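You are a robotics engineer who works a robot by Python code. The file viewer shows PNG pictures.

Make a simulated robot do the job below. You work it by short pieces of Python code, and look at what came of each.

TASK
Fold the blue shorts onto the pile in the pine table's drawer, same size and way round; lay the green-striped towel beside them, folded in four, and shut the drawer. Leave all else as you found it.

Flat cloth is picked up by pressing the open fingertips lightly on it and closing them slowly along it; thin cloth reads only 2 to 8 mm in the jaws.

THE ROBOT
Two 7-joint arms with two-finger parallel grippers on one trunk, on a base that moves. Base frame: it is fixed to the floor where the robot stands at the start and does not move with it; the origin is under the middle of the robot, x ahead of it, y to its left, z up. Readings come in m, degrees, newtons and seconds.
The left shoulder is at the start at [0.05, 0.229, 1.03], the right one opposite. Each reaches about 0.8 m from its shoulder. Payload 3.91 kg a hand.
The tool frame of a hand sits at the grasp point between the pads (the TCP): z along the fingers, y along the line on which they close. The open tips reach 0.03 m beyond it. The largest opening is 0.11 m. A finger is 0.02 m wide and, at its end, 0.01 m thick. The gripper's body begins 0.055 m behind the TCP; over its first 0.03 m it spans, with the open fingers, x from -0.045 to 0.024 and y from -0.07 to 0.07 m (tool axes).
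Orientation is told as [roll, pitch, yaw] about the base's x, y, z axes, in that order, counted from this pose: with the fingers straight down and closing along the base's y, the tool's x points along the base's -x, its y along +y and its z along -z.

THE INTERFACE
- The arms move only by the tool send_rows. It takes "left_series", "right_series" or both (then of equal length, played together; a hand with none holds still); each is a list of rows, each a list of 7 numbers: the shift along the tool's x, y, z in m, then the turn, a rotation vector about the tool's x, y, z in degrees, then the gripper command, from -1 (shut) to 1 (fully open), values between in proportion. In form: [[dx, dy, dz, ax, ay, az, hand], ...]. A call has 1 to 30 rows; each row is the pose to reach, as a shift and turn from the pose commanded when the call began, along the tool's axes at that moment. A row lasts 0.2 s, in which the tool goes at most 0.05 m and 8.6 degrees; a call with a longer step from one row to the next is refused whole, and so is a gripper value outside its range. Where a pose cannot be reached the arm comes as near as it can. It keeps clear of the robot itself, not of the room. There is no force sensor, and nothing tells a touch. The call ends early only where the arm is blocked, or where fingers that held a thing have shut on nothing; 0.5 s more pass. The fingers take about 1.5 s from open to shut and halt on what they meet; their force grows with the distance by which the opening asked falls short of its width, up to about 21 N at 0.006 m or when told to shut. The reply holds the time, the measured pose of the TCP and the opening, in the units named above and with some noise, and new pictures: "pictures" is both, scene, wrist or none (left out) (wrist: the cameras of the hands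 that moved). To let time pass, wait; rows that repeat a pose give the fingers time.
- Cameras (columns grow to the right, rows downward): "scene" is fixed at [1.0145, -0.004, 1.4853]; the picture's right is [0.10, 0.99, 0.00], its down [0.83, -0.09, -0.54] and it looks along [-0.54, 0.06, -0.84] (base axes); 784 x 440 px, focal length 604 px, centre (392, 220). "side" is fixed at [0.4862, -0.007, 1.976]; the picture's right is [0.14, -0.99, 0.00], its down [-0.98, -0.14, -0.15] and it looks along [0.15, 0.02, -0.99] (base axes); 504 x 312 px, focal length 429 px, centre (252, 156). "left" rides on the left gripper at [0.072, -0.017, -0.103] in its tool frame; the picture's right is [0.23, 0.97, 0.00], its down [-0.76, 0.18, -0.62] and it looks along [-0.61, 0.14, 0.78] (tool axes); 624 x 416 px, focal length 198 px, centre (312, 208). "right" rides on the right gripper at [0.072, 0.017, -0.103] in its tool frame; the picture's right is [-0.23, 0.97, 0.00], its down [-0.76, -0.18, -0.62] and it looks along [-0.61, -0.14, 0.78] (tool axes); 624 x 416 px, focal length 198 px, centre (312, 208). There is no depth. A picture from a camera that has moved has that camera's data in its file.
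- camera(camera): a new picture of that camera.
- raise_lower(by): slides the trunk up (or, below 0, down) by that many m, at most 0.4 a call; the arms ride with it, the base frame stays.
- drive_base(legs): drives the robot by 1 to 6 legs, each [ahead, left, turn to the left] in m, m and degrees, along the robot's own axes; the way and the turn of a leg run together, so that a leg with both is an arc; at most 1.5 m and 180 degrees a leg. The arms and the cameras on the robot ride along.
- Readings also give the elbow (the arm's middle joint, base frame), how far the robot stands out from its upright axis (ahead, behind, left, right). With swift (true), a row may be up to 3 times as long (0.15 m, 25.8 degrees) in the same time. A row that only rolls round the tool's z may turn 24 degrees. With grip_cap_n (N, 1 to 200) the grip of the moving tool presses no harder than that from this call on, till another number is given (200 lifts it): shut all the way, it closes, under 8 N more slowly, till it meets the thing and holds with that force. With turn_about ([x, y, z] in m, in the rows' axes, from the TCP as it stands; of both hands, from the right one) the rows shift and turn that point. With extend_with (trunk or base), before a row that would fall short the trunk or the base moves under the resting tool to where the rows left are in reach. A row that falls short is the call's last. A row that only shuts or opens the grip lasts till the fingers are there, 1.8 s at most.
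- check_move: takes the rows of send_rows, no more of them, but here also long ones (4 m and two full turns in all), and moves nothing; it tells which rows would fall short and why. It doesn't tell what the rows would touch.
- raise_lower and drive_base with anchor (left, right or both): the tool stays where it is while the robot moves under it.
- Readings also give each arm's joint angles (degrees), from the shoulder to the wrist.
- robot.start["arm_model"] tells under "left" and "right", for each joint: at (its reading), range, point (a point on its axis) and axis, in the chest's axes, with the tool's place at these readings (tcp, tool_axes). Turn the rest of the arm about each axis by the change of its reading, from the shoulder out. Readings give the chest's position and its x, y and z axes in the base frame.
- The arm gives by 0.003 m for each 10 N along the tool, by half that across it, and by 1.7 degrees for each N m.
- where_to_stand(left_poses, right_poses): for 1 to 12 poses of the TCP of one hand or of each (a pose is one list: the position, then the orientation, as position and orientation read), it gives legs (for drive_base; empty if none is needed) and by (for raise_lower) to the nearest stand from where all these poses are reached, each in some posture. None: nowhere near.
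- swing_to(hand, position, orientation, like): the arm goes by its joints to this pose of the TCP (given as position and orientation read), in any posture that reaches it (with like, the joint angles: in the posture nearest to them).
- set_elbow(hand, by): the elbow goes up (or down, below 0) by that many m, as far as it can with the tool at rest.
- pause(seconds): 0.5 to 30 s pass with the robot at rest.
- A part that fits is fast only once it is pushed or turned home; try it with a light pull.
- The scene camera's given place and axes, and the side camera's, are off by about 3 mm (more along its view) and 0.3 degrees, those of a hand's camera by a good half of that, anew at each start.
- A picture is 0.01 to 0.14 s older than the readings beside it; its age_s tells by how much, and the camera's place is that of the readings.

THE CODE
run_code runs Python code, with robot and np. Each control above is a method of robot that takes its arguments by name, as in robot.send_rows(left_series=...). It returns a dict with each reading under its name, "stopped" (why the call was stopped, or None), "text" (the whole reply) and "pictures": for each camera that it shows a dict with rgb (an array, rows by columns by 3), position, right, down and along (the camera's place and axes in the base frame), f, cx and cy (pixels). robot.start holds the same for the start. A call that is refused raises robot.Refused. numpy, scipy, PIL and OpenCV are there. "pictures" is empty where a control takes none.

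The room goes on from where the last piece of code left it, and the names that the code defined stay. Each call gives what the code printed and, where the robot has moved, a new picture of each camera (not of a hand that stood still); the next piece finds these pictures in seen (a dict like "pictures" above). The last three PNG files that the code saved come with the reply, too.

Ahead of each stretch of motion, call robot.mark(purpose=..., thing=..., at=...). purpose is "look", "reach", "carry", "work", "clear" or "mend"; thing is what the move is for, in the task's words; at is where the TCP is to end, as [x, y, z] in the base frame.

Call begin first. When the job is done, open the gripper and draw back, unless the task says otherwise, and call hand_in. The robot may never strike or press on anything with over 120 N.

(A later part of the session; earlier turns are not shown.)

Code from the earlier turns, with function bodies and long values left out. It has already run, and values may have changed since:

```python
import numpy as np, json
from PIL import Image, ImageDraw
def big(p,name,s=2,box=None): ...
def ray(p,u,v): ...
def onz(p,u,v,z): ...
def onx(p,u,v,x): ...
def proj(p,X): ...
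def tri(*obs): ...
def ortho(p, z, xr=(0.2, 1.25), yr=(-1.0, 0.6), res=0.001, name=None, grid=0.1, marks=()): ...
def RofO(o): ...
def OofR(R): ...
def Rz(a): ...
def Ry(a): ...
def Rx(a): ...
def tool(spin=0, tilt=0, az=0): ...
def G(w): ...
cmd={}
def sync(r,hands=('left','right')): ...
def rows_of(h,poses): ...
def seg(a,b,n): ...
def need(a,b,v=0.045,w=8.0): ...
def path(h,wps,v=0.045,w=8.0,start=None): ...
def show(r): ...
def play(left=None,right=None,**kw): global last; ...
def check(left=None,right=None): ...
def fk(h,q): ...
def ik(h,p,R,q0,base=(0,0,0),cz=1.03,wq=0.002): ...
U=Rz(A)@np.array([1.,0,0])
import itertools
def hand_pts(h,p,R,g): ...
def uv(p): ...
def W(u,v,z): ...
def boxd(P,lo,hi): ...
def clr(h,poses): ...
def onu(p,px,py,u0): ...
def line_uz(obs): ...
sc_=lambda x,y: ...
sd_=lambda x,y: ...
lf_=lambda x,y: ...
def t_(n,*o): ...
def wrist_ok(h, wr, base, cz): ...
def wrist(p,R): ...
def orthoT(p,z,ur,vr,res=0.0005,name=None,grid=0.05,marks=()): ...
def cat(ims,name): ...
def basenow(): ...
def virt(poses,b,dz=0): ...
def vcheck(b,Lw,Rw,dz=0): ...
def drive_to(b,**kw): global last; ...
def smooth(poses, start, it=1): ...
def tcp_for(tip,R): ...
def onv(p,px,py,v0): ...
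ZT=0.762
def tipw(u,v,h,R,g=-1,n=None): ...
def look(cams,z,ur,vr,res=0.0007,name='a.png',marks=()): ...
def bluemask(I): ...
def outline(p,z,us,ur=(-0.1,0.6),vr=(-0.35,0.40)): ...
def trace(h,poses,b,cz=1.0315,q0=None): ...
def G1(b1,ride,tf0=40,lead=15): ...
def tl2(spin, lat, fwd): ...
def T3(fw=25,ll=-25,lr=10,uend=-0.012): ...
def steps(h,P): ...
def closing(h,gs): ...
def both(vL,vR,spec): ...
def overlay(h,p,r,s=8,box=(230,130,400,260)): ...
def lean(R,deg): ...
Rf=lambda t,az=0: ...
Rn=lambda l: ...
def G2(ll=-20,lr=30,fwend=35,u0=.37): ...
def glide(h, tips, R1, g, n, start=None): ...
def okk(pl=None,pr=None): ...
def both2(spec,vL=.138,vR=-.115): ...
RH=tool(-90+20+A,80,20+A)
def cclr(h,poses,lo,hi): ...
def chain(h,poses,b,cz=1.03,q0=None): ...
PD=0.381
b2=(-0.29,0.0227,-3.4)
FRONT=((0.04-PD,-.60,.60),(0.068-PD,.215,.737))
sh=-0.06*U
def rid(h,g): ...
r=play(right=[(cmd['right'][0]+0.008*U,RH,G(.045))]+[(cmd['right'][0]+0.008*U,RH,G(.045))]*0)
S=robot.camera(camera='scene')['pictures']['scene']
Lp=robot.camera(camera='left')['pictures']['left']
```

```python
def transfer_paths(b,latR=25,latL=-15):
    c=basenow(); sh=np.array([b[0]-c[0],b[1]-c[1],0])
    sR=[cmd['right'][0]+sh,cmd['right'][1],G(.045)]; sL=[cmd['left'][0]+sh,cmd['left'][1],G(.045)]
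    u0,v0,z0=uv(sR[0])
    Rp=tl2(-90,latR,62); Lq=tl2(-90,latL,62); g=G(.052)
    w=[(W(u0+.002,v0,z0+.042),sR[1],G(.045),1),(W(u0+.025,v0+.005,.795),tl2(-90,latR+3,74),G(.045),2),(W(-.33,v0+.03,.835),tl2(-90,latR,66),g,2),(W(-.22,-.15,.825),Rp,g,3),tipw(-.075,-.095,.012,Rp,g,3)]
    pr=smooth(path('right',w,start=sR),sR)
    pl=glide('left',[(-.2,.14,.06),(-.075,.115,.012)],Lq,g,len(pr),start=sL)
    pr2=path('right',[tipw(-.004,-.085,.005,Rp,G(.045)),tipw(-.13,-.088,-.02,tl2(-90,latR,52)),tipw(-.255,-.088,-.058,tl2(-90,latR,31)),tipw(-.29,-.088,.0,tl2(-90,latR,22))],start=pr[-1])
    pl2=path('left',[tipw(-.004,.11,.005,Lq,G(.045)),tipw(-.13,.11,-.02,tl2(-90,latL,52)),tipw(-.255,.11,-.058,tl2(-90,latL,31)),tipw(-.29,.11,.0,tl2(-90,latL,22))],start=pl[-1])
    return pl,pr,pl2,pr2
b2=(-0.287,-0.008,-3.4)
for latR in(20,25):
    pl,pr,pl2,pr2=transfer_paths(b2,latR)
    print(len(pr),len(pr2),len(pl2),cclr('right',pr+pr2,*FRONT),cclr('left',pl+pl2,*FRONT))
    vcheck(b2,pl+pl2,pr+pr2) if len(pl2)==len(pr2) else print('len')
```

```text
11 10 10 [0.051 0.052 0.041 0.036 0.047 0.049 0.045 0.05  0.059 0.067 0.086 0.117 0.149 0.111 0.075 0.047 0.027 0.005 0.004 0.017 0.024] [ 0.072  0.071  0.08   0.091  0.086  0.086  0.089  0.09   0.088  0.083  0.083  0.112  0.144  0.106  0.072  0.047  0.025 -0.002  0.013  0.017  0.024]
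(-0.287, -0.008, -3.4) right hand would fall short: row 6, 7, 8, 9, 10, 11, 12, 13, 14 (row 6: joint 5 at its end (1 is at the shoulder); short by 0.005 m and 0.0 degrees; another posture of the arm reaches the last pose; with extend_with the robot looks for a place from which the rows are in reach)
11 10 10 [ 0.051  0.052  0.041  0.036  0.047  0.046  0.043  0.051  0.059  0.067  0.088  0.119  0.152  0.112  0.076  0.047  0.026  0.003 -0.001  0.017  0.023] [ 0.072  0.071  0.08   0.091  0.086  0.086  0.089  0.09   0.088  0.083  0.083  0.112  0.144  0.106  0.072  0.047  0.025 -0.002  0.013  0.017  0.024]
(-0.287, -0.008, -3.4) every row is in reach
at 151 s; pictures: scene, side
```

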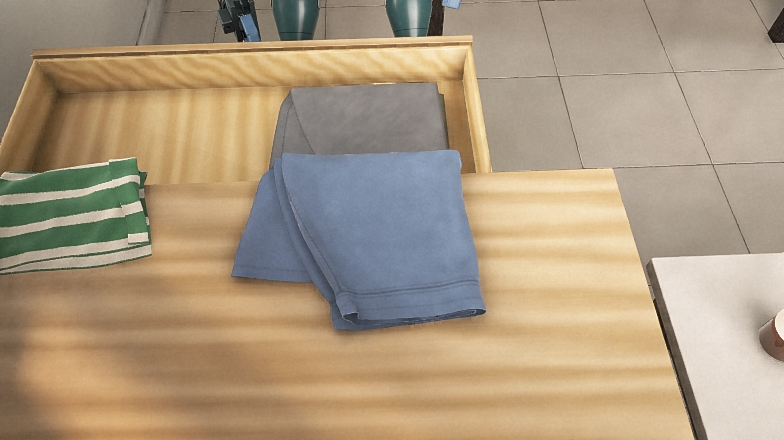

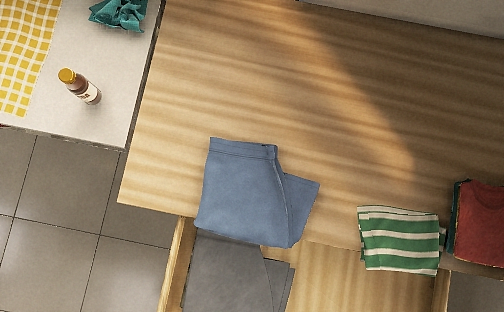

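```python
robot.mark(purpose='clear',thing='drawer',at=[float(x) for x in cmd['right'][0]+np.array([b2[0]+.23,b2[1]-.019,0])])
r=drive_to(b2)
pl,pr,pl2,pr2=transfer_paths(basenow(),25)
print(cclr('right',pr,*FRONT),cclr('left',pl,*FRONT))
if not r['stopped'] and okk(pl,pr):
    robot.mark(purpose='reach',thing='blue shorts',at=[float(x) for x in pl[-1][0]])
    r=play(left=pl,right=pr)
    P={c:robot.camera(camera=c)['pictures'][c] for c in ['scene','side','left','right']}
    big(P['left'],'a.png',2);big(P['right'],'b.png',2)
```

```text
t 152.5 stopped None base [-0.2812, -0.0041, -3.5] chest [-0.2856, -0.005, 1.03]
  left [0.1194, 0.1503, 0.8556] [36.0, -12.3, -101.8] w 0.0447 err [0. 0. 0.] q [76.6, 68.1, -81.8, 141.4, 53.8, -67.0, -15.5] el [-0.0731, 0.492, 1.0019]
  right [0.0241, -0.2078, 0.6799] [80.1, 0.0, -73.2] w 0.0449 err [0. 0. 0.] q [-40.8, 24.3, -11.2, 121.7, -143.5, -4.0, -115.6] el [-0.428, -0.35, 0.8021]
[0.05  0.051 0.04  0.036 0.047 0.046 0.043 0.051 0.059 0.067 0.088] [0.072 0.071 0.081 0.091 0.086 0.086 0.09  0.09  0.088 0.083 0.083]
left steps (np.float64(0.035), np.float64(2.5)) clear 0.068
right steps (np.float64(0.045), np.float64(4.6)) clear 0.066
every row is in reach
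t 155.8 stopped None base [-0.2815, -0.0042, -3.5] chest [-0.2858, -0.005, 1.0298]
  left [0.3749, 0.1294, 0.7887] [62.8, -7.1, -106.7] w 0.0508 err [-0.0005  0.0009  0.0011] q [62.9, 42.2, -78.9, 88.4, 18.9, -33.3, -21.6] el [0.0081, 0.4, 0.923]
  right [0.3632, -0.1014, 0.7862] [64.1, 11.5, -71.1] w 0.0521 err [-0.0001  0.0002 -0.0006] q [30.6, -4.1, -12.3, 81.2, -159.9, 49.2, -94.8] el [-0.075, -0.2219, 0.7739]
at 156 s; pictures: scene, right, left, side, a.png, b.png
```

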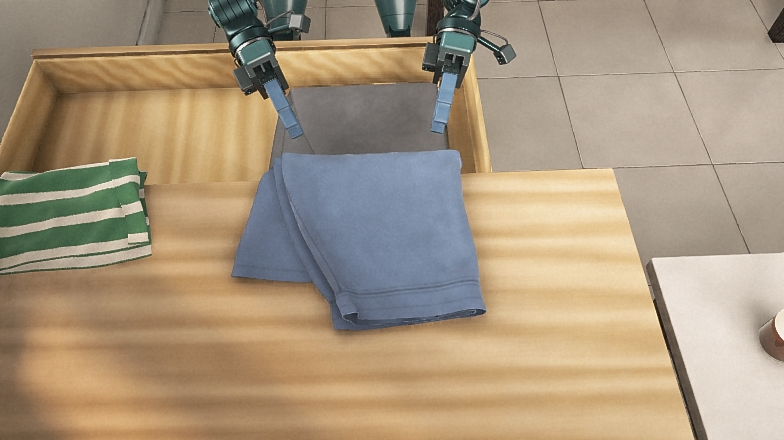

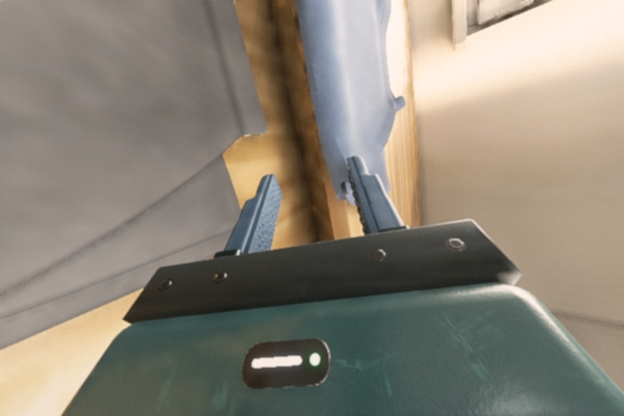

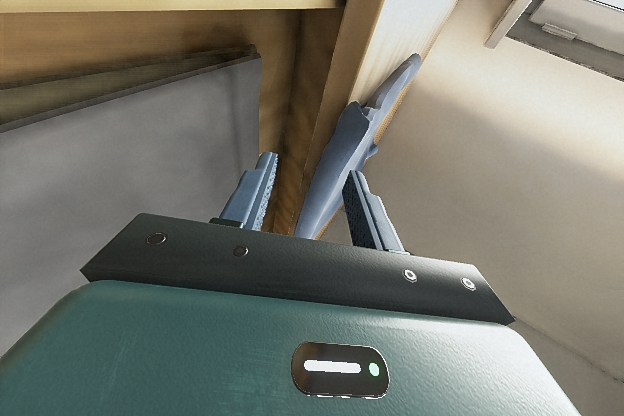

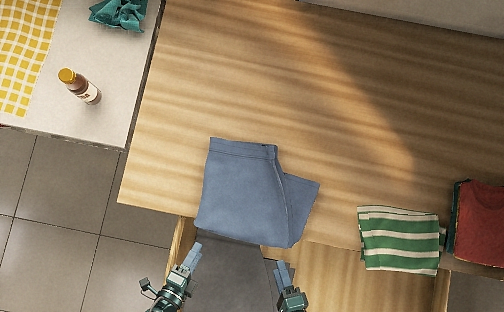

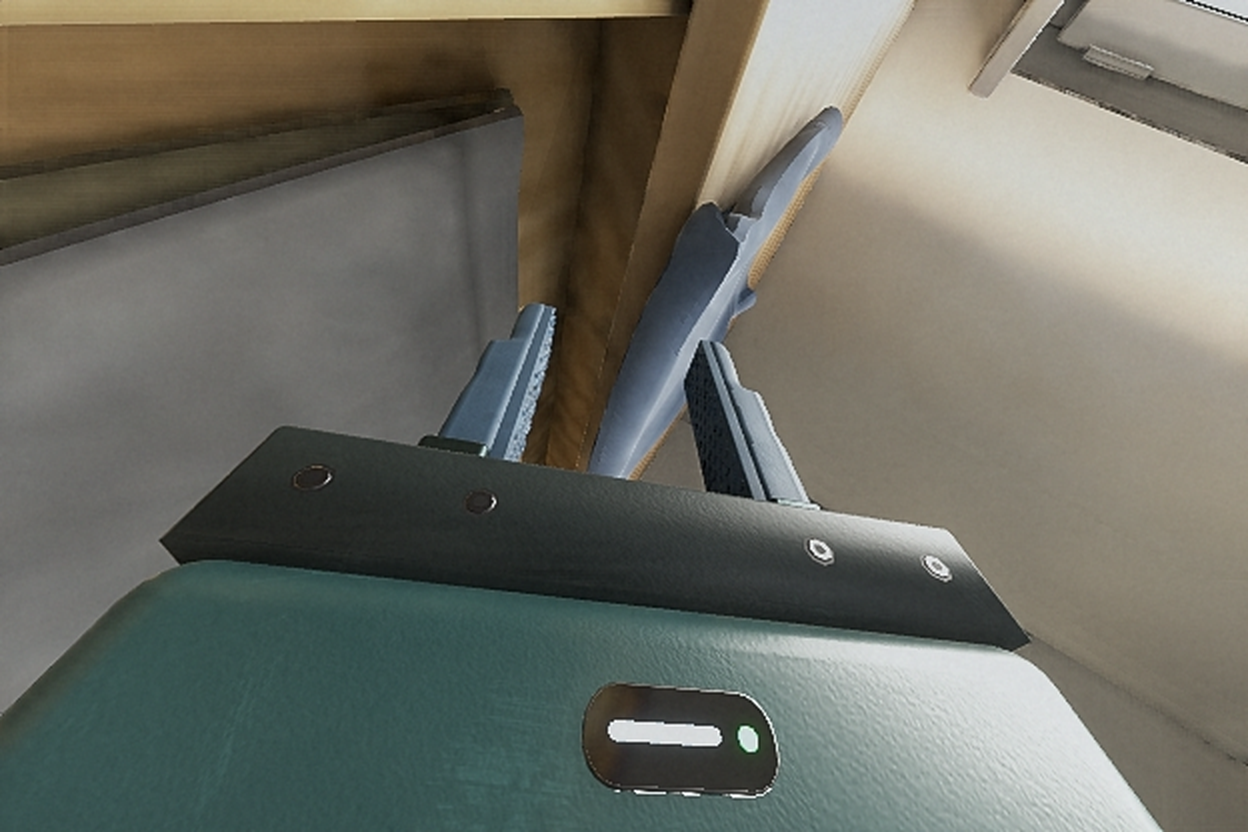

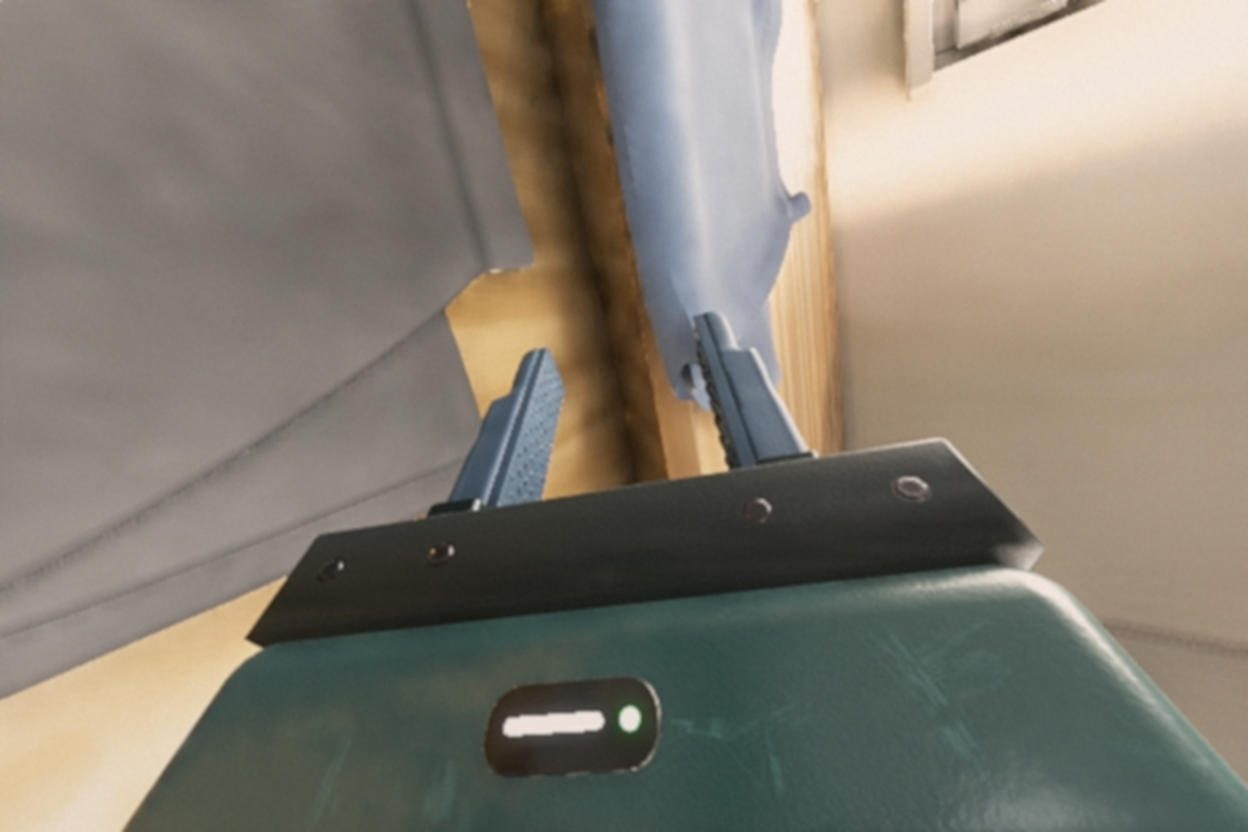

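```python
def overlay(p,lines,s,box):
    im=big(p,'x.png',s,box);d=ImageDraw.Draw(im)
    for pts,col,lab in lines:
        q=[tuple((proj(p,X)-np.array(box[:2]))*s) for X in pts if (np.array(X)-p['position'])@p['along']>0.02]
        d.line(q,fill=col,width=1); d.text(q[len(q)//2],lab,fill=col)
    return im
def vl(u,z,v0=-.13,v1=.16): return [W(u,v,z) for v in np.linspace(v0,v1,30)]
def ring(v,u0=-.03,z0=.762,z1=.79): return [W(0,v,z0),W(u0,v,z0),W(u0,v,z1),W(0,v,z1)]
ln=[(vl(0,.762),(255,0,0),'edge'),(vl(0,.733),(255,128,0),'under'),(vl(-.02,.755),(0,255,0),'-.02/.755'),(vl(-.02,.79),(255,255,0),'-.02/.79')]
a=overlay(P['left'],ln+[(ring(.15,-.027),(255,0,255),'.15'),(ring(.11,-.028),(0,255,255),'.11')],4,(250,40,430,260))
b=overlay(P['right'],ln+[(ring(-.085,-.035),(0,255,255),'-.085'),(ring(-.115,-.033),(255,0,255),'-.115')],4,(250,40,430,260))
cat([a,b],'a.png')
cat([orthoT(P['side'],0.775,(-.13,.05),(-.2,.2),res=0.0005),orthoT(P['scene'],0.78,(-.13,.05),(-.2,.2),res=0.0005)],'b.png')
```

```text
at 156 s; pictures: x.png, a.png, b.png
```

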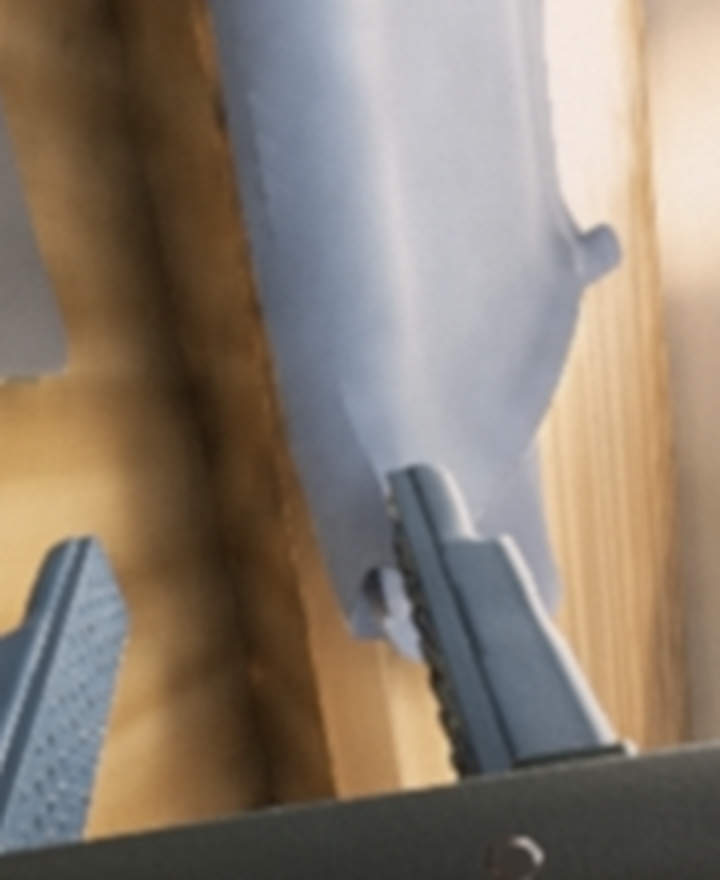

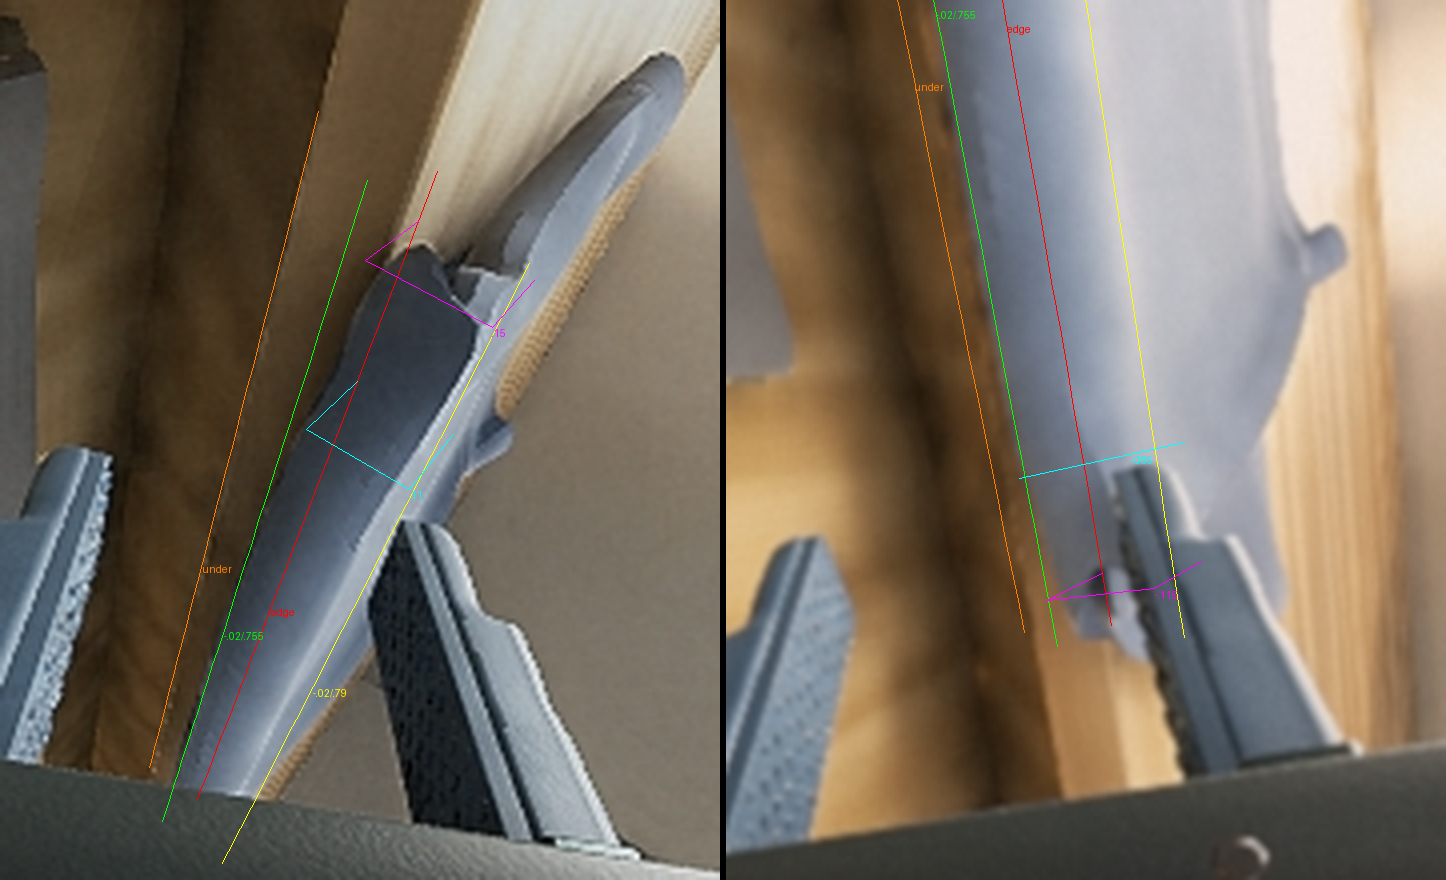

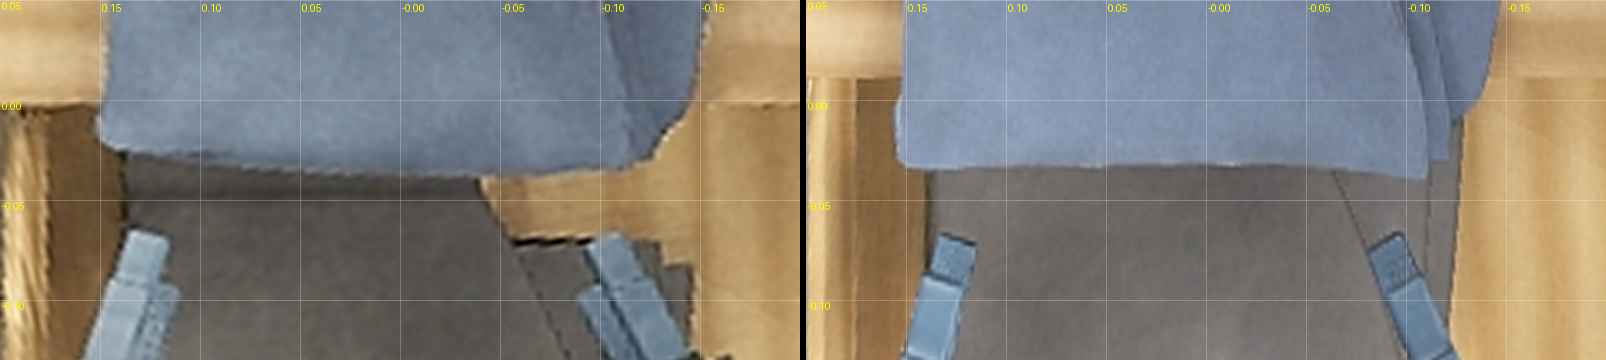

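```python
def hand_dense(h,p,R,g):
    w=(g+1)/2*0.11;pts=[]
    for s in(-1,1):
        for x in(-.01,.01):
            for z in np.linspace(.03,-.055,18): pts.append((x,s*(w/2+(.01 if z>.012 else .018)),z))
    for y in np.linspace(-.074,.074,31):
        for x in(-.016,.016): pts.append((x,y,-.055))
        for z in(-.075,-.09,-.11,-.13):
            for x in(-.027,.027): pts.append((x,y,z))
    for y in np.linspace(-.025,.025,6):
        for z in(-.055,-.085): pts.append((-.045,y,z))
    cy=-.017 if h=='left' else .017
    for d in itertools.product((-.02,.02),repeat=3): pts.append((.072+d[0],cy+d[1],-.103+d[2]))
    return np.array(p)+np.array(pts)@R.T
def dclr(h,poses,lo,hi): return np.array([boxd(uv(hand_dense(h,*q[:3])),lo,hi).min() for q in poses]).round(3)
Lq=tl2(-90,-15,62);Rq=tl2(-90,25,62)
pl=path('left',[tipw(-.04,.113,.011,Lq,G(.06),2),tipw(-.012,.112,.011,Lq,G(.06),1),tipw(-.001,.112,.011,Lq,G(.058),1),tipw(-.001,.112,.011,Lq,-1,1)])
pr=path('right',[tipw(-.04,-.086,.010,Rq,G(.06),2),tipw(-.013,-.082,.010,Rq,G(.06),1),tipw(-.002,-.081,.010,Rq,G(.058),1),tipw(-.002,-.081,.010,Rq,-1,1)])
TAB=((0,-.75,.733),(.7,.385,.762))
for h,p in(('left',pl),('right',pr)):
    print(dclr(h,p[:-1]+[(p[-1][0],p[-1][1],G(w)) for w in(.04,.03,.02,.01)],*TAB))
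for t in(25,30,35):
    print(t,dclr('left',[tipw(-.243,.11,z-ZT,tl2(-90,-15,t),G(.026)) for z in(.708,.714,.72)],*FRONT),dclr('right',[tipw(-.243,-.085,z-ZT,tl2(-90,25,t),G(.026)) for z in(.708,.714,.72)],*FRONT))
def carry(sl=None,sr=None,n=13):
    a=glide('left',[(-.04,.112,.008),(-.13,.111,-.016),(-.243,.109,-.047)],tl2(-90,-15,30),-1,n,start=sl)
    b=glide('right',[(-.04,-.081,.007),(-.13,-.082,-.016),(-.241,-.084,-.047)],tl2(-90,25,30),-1,n,start=sr)
    return a,b
a,b=carry(pl[-1],pr[-1])
print(dclr('left',a,*FRONT),dclr('right',b,*FRONT))
good=okk(pl+a,pr+b)
```

```text
[0.058 0.049 0.028 0.017 0.013 0.01  0.008 0.006]
[0.056 0.047 0.028 0.017 0.012 0.01  0.008 0.005]
25 [0.011 0.017 0.022] [0.003 0.009 0.015]
30 [0.004 0.009 0.014] [-0.003  0.001  0.007]
35 [-0.001  0.004  0.008] [-0.005 -0.002  0.001]
[0.121 0.102 0.087 0.074 0.062 0.05  0.039 0.028 0.016 0.006 0.006 0.007 0.01 ] [0.123 0.104 0.087 0.073 0.062 0.051 0.04  0.028 0.017 0.008 0.    0.001 0.002]
left steps (np.float64(0.028), np.float64(2.5)) clear 0.003
right steps (np.float64(0.027), np.float64(2.5)) clear 0.003
every row is in reach
at 156 s; pictures: scene, side
```

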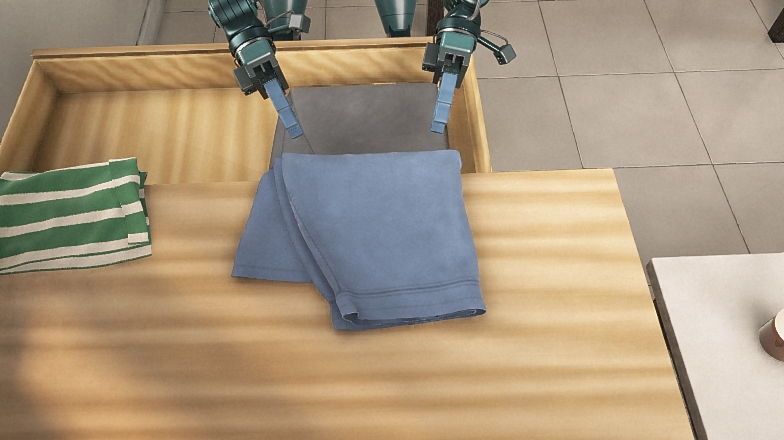

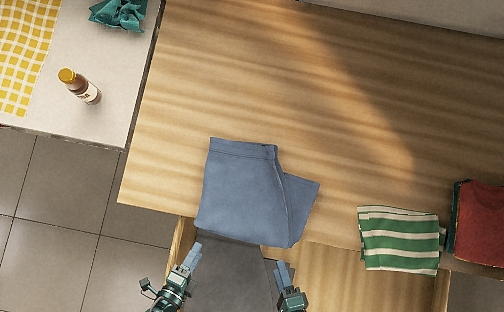

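```python
pl=path('left',[tipw(-.04,.113,.011,Lq,G(.06),2),tipw(-.011,.112,.011,Lq,G(.06),1),tipw(.001,.112,.011,Lq,G(.058),1),tipw(.001,.112,.011,Lq,-1,1)])
pr=path('right',[tipw(-.04,-.086,.010,Rq,G(.06),2),tipw(-.012,-.082,.010,Rq,G(.06),1),tipw(0.0,-.081,.010,Rq,G(.058),1),tipw(0.0,-.081,.010,Rq,-1,1)])
robot.mark(purpose='reach',thing='blue shorts',at=[float(x) for x in pl[-1][0]])
r=play(left=pl,right=pr)
P={c:robot.camera(camera=c)['pictures'][c] for c in ['scene','side','left','right']}
cat([big(P['left'],'x.png',4,(250,40,430,260)),big(P['right'],'x.png',4,(250,40,430,260))],'a.png')
cat([orthoT(P['side'],0.775,(-.13,.28),(-.2,.2),res=0.0006),orthoT(P['scene'],0.775,(-.13,.28),(-.2,.2),res=0.0006)],'b.png')
```

```text
t 157.9 stopped None base [-0.2815, -0.0042, -3.5] chest [-0.2858, -0.0051, 1.0294]
  left [0.4509, 0.1212, 0.7878] [62.8, -7.1, -106.8] w 0.0107 err [-0.0002  0.0002  0.0012] q [71.4, 30.6, -86.5, 64.1, 32.4, -21.9, -30.3] el [0.0501, 0.344, 0.942]
  right [0.4388, -0.0923, 0.7846] [64.3, 11.5, -70.9] w 0.0086 err [-0.0002 -0.0002 -0.0002] q [46.6, -5.7, -13.0, 53.8, -153.4, 38.0, -100.2] el [-0.0118, -0.216, 0.832]
at 159 s; pictures: scene, right, left, side, x.png, a.png, b.png
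```

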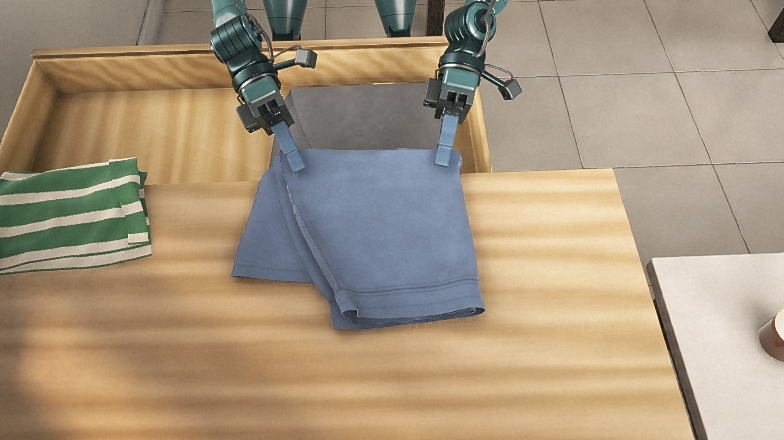

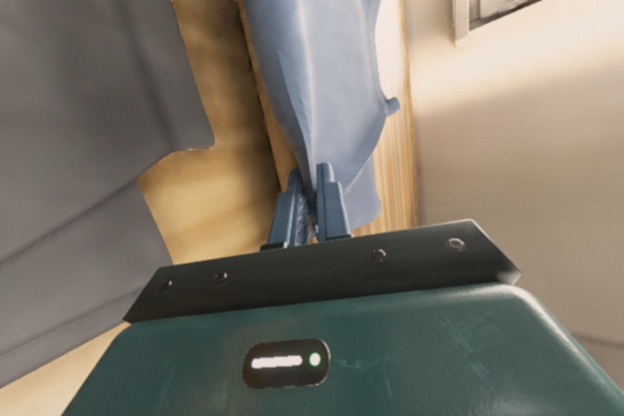

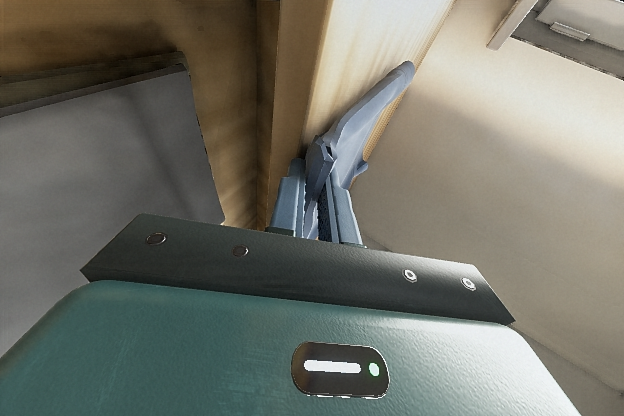

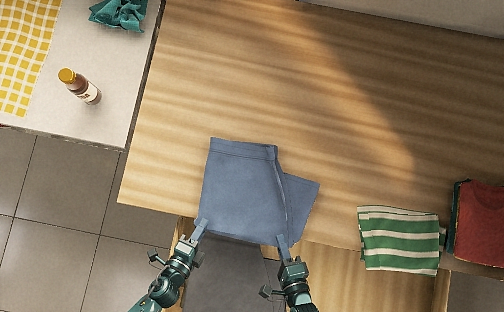

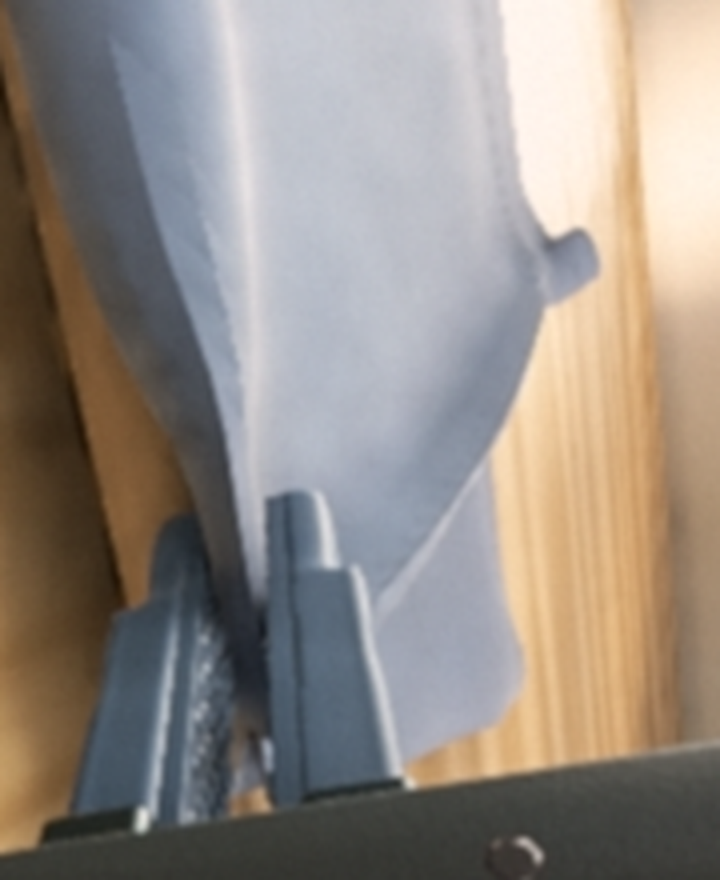

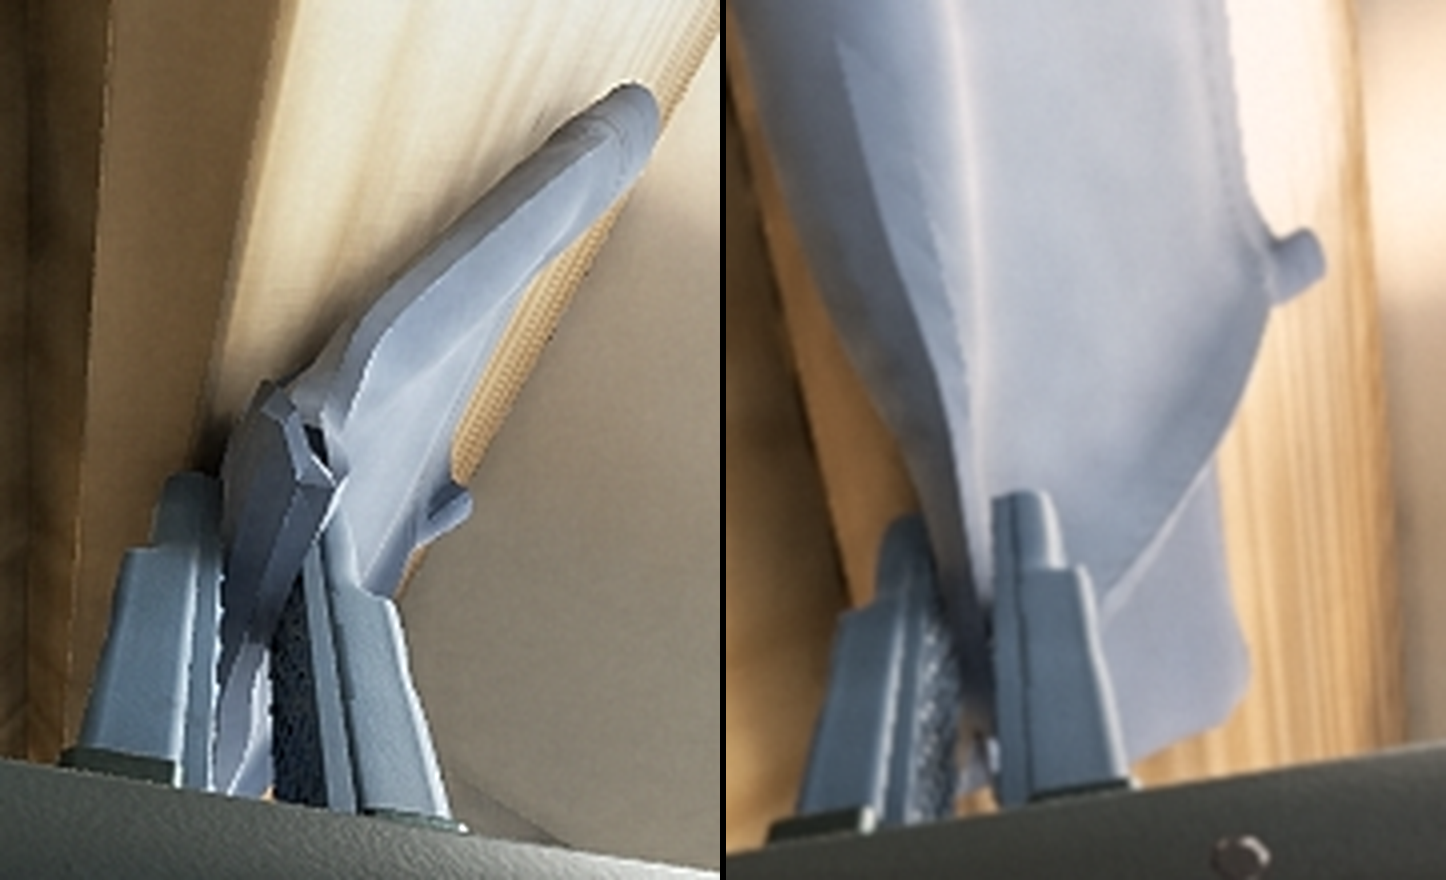

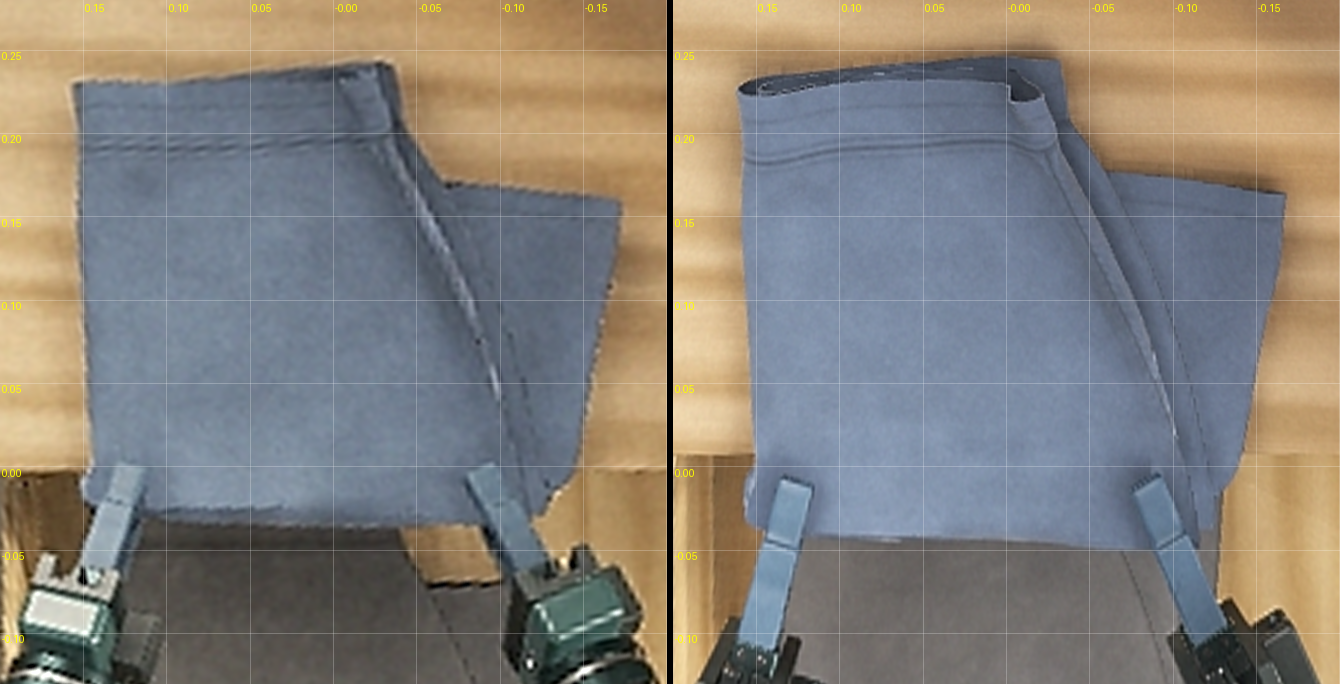

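```python
from scipy.interpolate import PchipInterpolator as PI
def stroke(v0,v1,lat,us,zs,ts,n,du=0.0):
    s=np.arange(1,n+1)/n; s=0.45*s+0.55*(0.5-0.5*np.cos(np.pi*s))
    us=np.array(us);x=(us-us[0])/(us[-1]-us[0])
    return [tipw(us[0]+(us[-1]+du-us[0])*k,v0+(v1-v0)*k,float(PI(x,zs)(k))-ZT,tl2(-90,lat,float(PI(x,ts)(k)))) for k in s]
us=[0.0,-.04,-.12,-.19,-.242];zs=[.773,.772,.752,.73,.717];ts=[62,60,48,32,26]
a=stroke(.112,.110,-15,us,zs,ts,14);b=stroke(-.081,-.083,25,us,zs,ts,14,du=.001)
print(dclr('left',a,*FRONT),dclr('right',b,*FRONT))
if okk(a,b) and min(dclr('left',a,*FRONT).min(),dclr('right',b,*FRONT).min())>=0.009:
    robot.mark(purpose='carry',thing='blue shorts',at=[float(x) for x in a[-1][0]])
    r=play(left=a,right=b)
    P={c:robot.camera(camera=c)['pictures'][c] for c in ['scene','side','left','right']}
    big(P['left'],'a.png',2);big(P['right'],'b.png',2)
    cat([orthoT(P['side'],0.70,(-.35,.05),(-.22,.22),res=0.0006),orthoT(P['scene'],0.70,(-.35,.05),(-.22,.22),res=0.0006)],'c.png')
```

```text
[0.135 0.124 0.111 0.097 0.085 0.076 0.066 0.056 0.044 0.03  0.021 0.019 0.018 0.018] [0.138 0.127 0.114 0.1   0.086 0.076 0.066 0.056 0.045 0.031 0.017 0.012 0.012 0.011]
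left steps (np.float64(0.022), np.float64(5.6)) clear 0.01
right steps (np.float64(0.022), np.float64(5.6)) clear 0.008
every row is in reach
t 163.1 stopped None base [-0.2815, -0.0042, -3.5] chest [-0.2857, -0.0051, 1.0299]
  left [0.2216, 0.1335, 0.7439] [26.9, -13.2, -100.2] w 0.0095 err [0.0004 0.0008 0.0009] q [72.5, 51.8, -91.0, 109.2, 58.0, -54.1, -27.8] el [-0.01, 0.439, 0.9669]
  right [0.2105, -0.0802, 0.7415] [28.6, 22.3, -81.8] w 0.0082 err [0.0001 0.0003 0.0001] q [25.8, 9.7, -28.5, 103.1, -149.9, 85.2, -59.5] el [-0.104, -0.289, 0.7613]
at 163 s; pictures: scene, right, left, side, a.png, b.png, c.png
```

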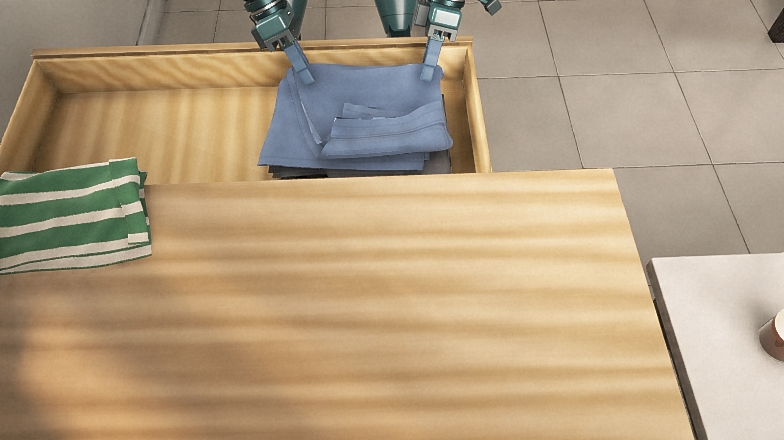

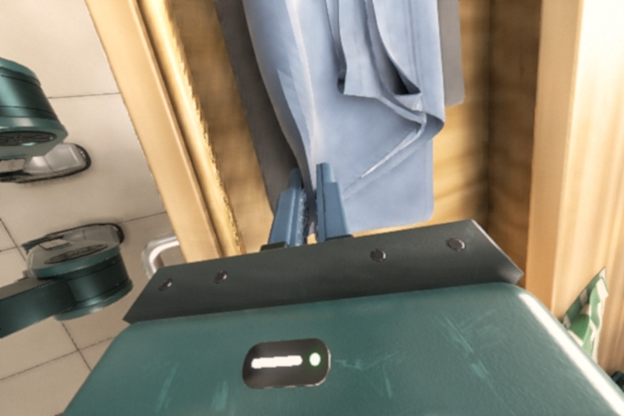

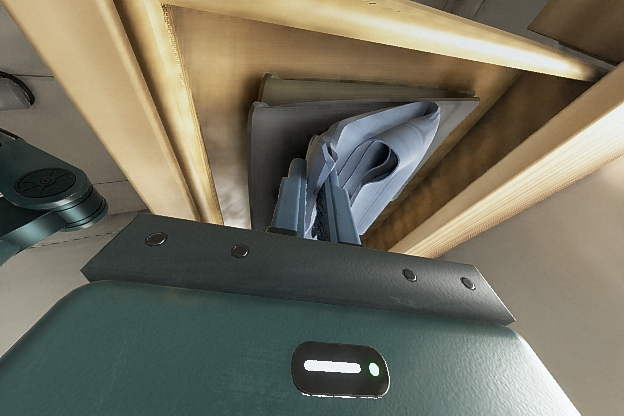

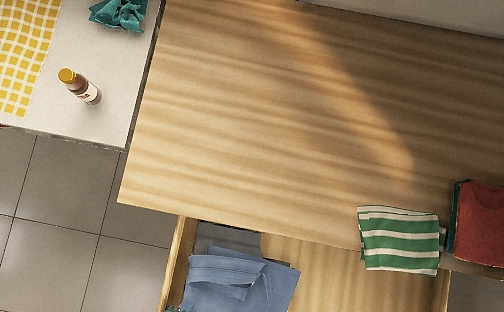

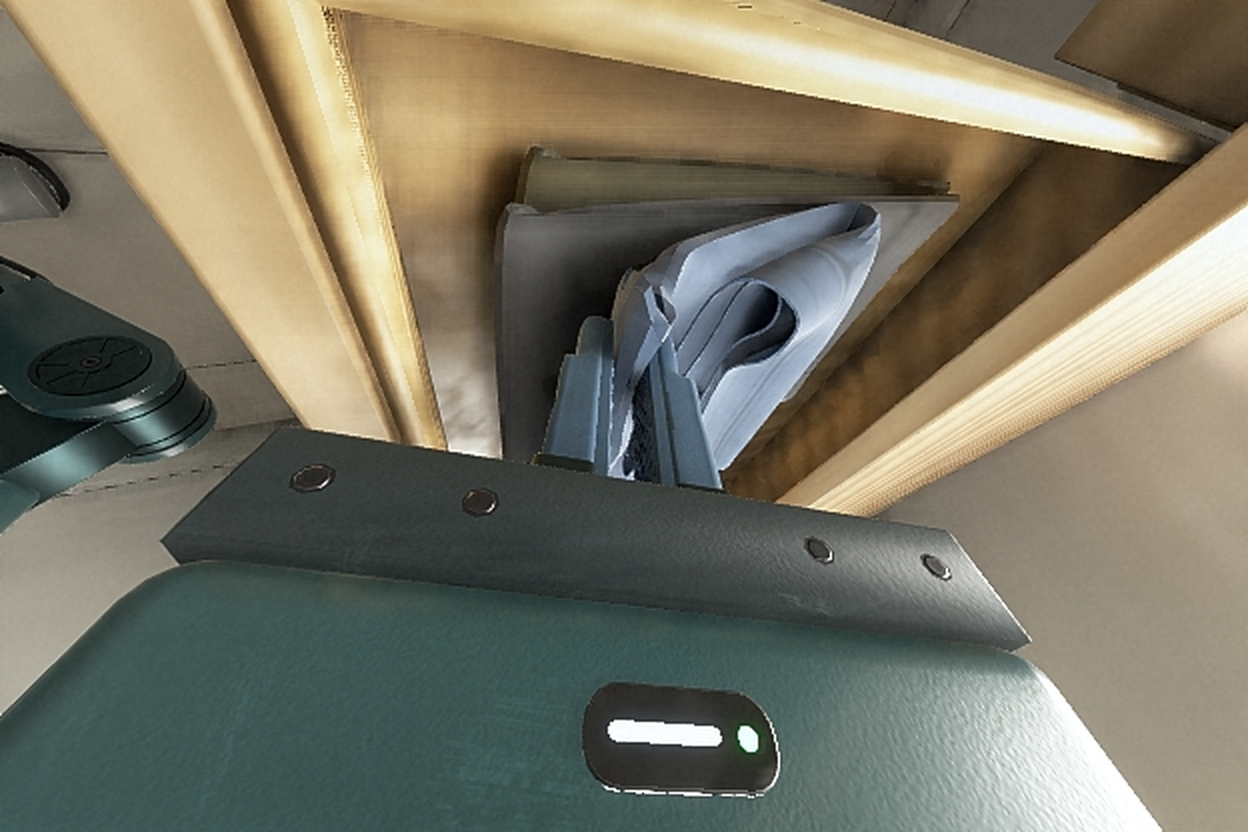

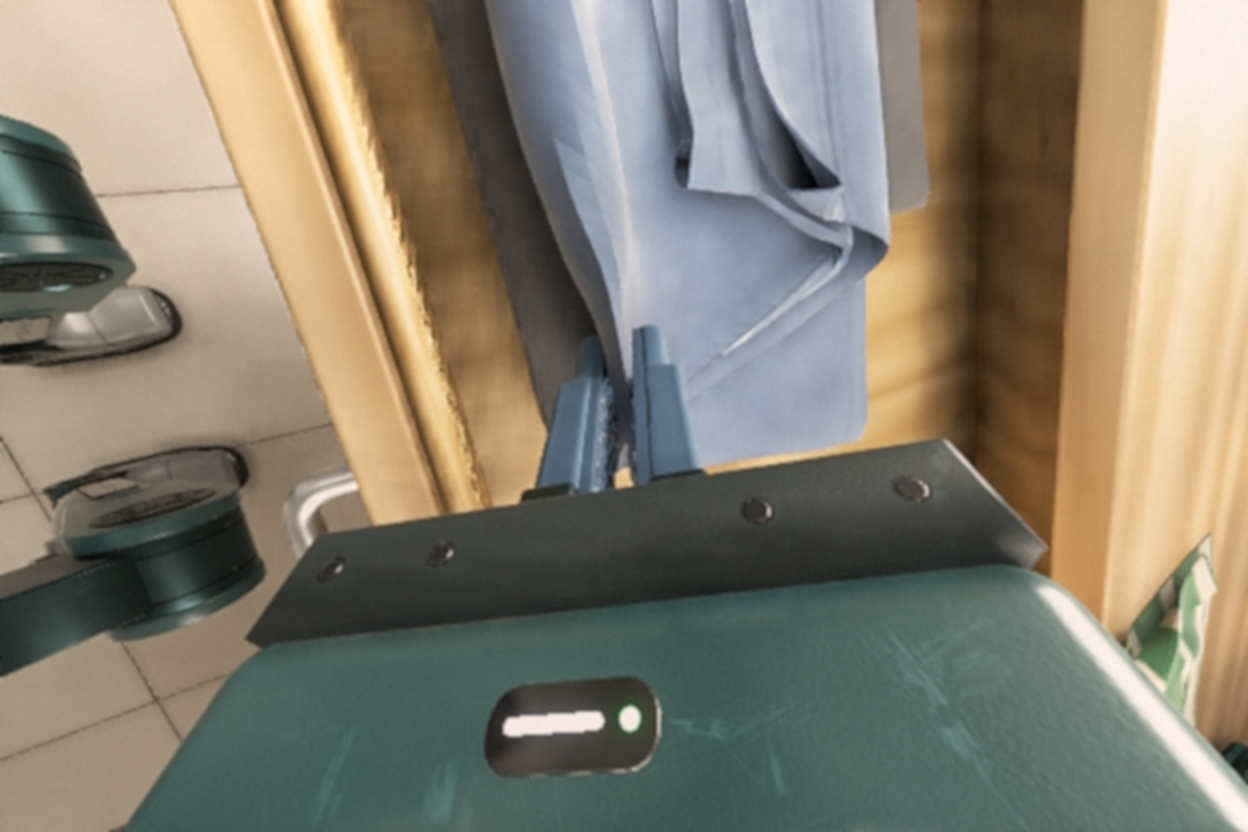

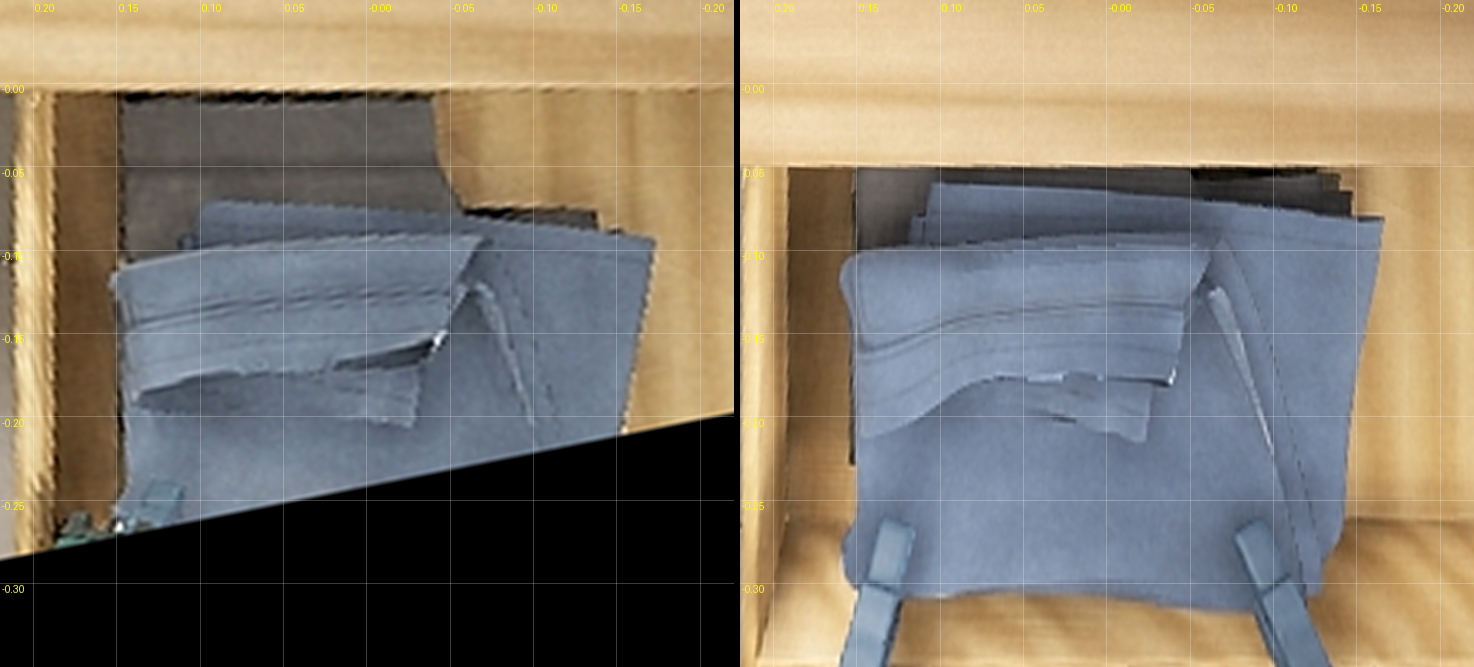

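```python
def peel(v,lat,pts,n,du=0.):
    P=np.array(pts);d=np.r_[0,np.cumsum(np.linalg.norm(np.diff(P[:,:2],axis=0),axis=1))];f=PI(d/d[-1],P)
    s=np.arange(1,n+1)/n; s=0.6*s+0.4*(0.5-0.5*np.cos(np.pi*s))
    return [tipw(f(k)[0]+du,v,f(k)[1]-ZT,tl2(-90,lat,f(k)[2])) for k in s]
PE=[(-.242,.717,26),(-.226,.745,26),(-.198,.777,25),(-.16,.807,22)]
a=peel(.110,-15,PE,5);b=peel(-.083,25,PE,5,.001)
if okk(a,b):
    robot.mark(purpose='mend',thing='blue shorts',at=[float(x) for x in a[-1][0]])
    r=play(left=a,right=b)
    P={c:robot.camera(camera=c)['pictures'][c] for c in ['scene','side','left','right']}
    big(P['left'],'a.png',2);big(P['right'],'b.png',2)
    cat([orthoT(P['side'],0.70,(-.35,.05),(-.22,.22),res=0.0006),orthoT(P['scene'],0.70,(-.35,.05),(-.22,.22),res=0.0006)],'c.png')
```

```text
left steps (np.float64(0.031), np.float64(1.5)) clear 0.156
right steps (np.float64(0.03), np.float64(1.5)) clear 0.154
every row is in reach
t 165.1 stopped None base [-0.2815, -0.0042, -3.5] chest [-0.2856, -0.0051, 1.0297]
  left [0.3046, 0.1284, 0.8339] [22.7, -13.8, -99.3] w 0.0092 err [-0.0003  0.0007  0.    ] q [82.9, 42.4, -84.3, 89.2, 79.4, -64.9, -45.3] el [0.031, 0.3987, 1.0019]
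  right [0.2937, -0.085, 0.8322] [24.3, 23.1, -83.6] w 0.0082 err [-0.0002  0.0005 -0.    ] q [48.9, 6.5, -27.8, 83.6, -139.9, 92.0, -59.2] el [-0.0079, -0.2782, 0.8402]
at 165 s; pictures: scene, right, left, side, a.png, b.png, c.png
```

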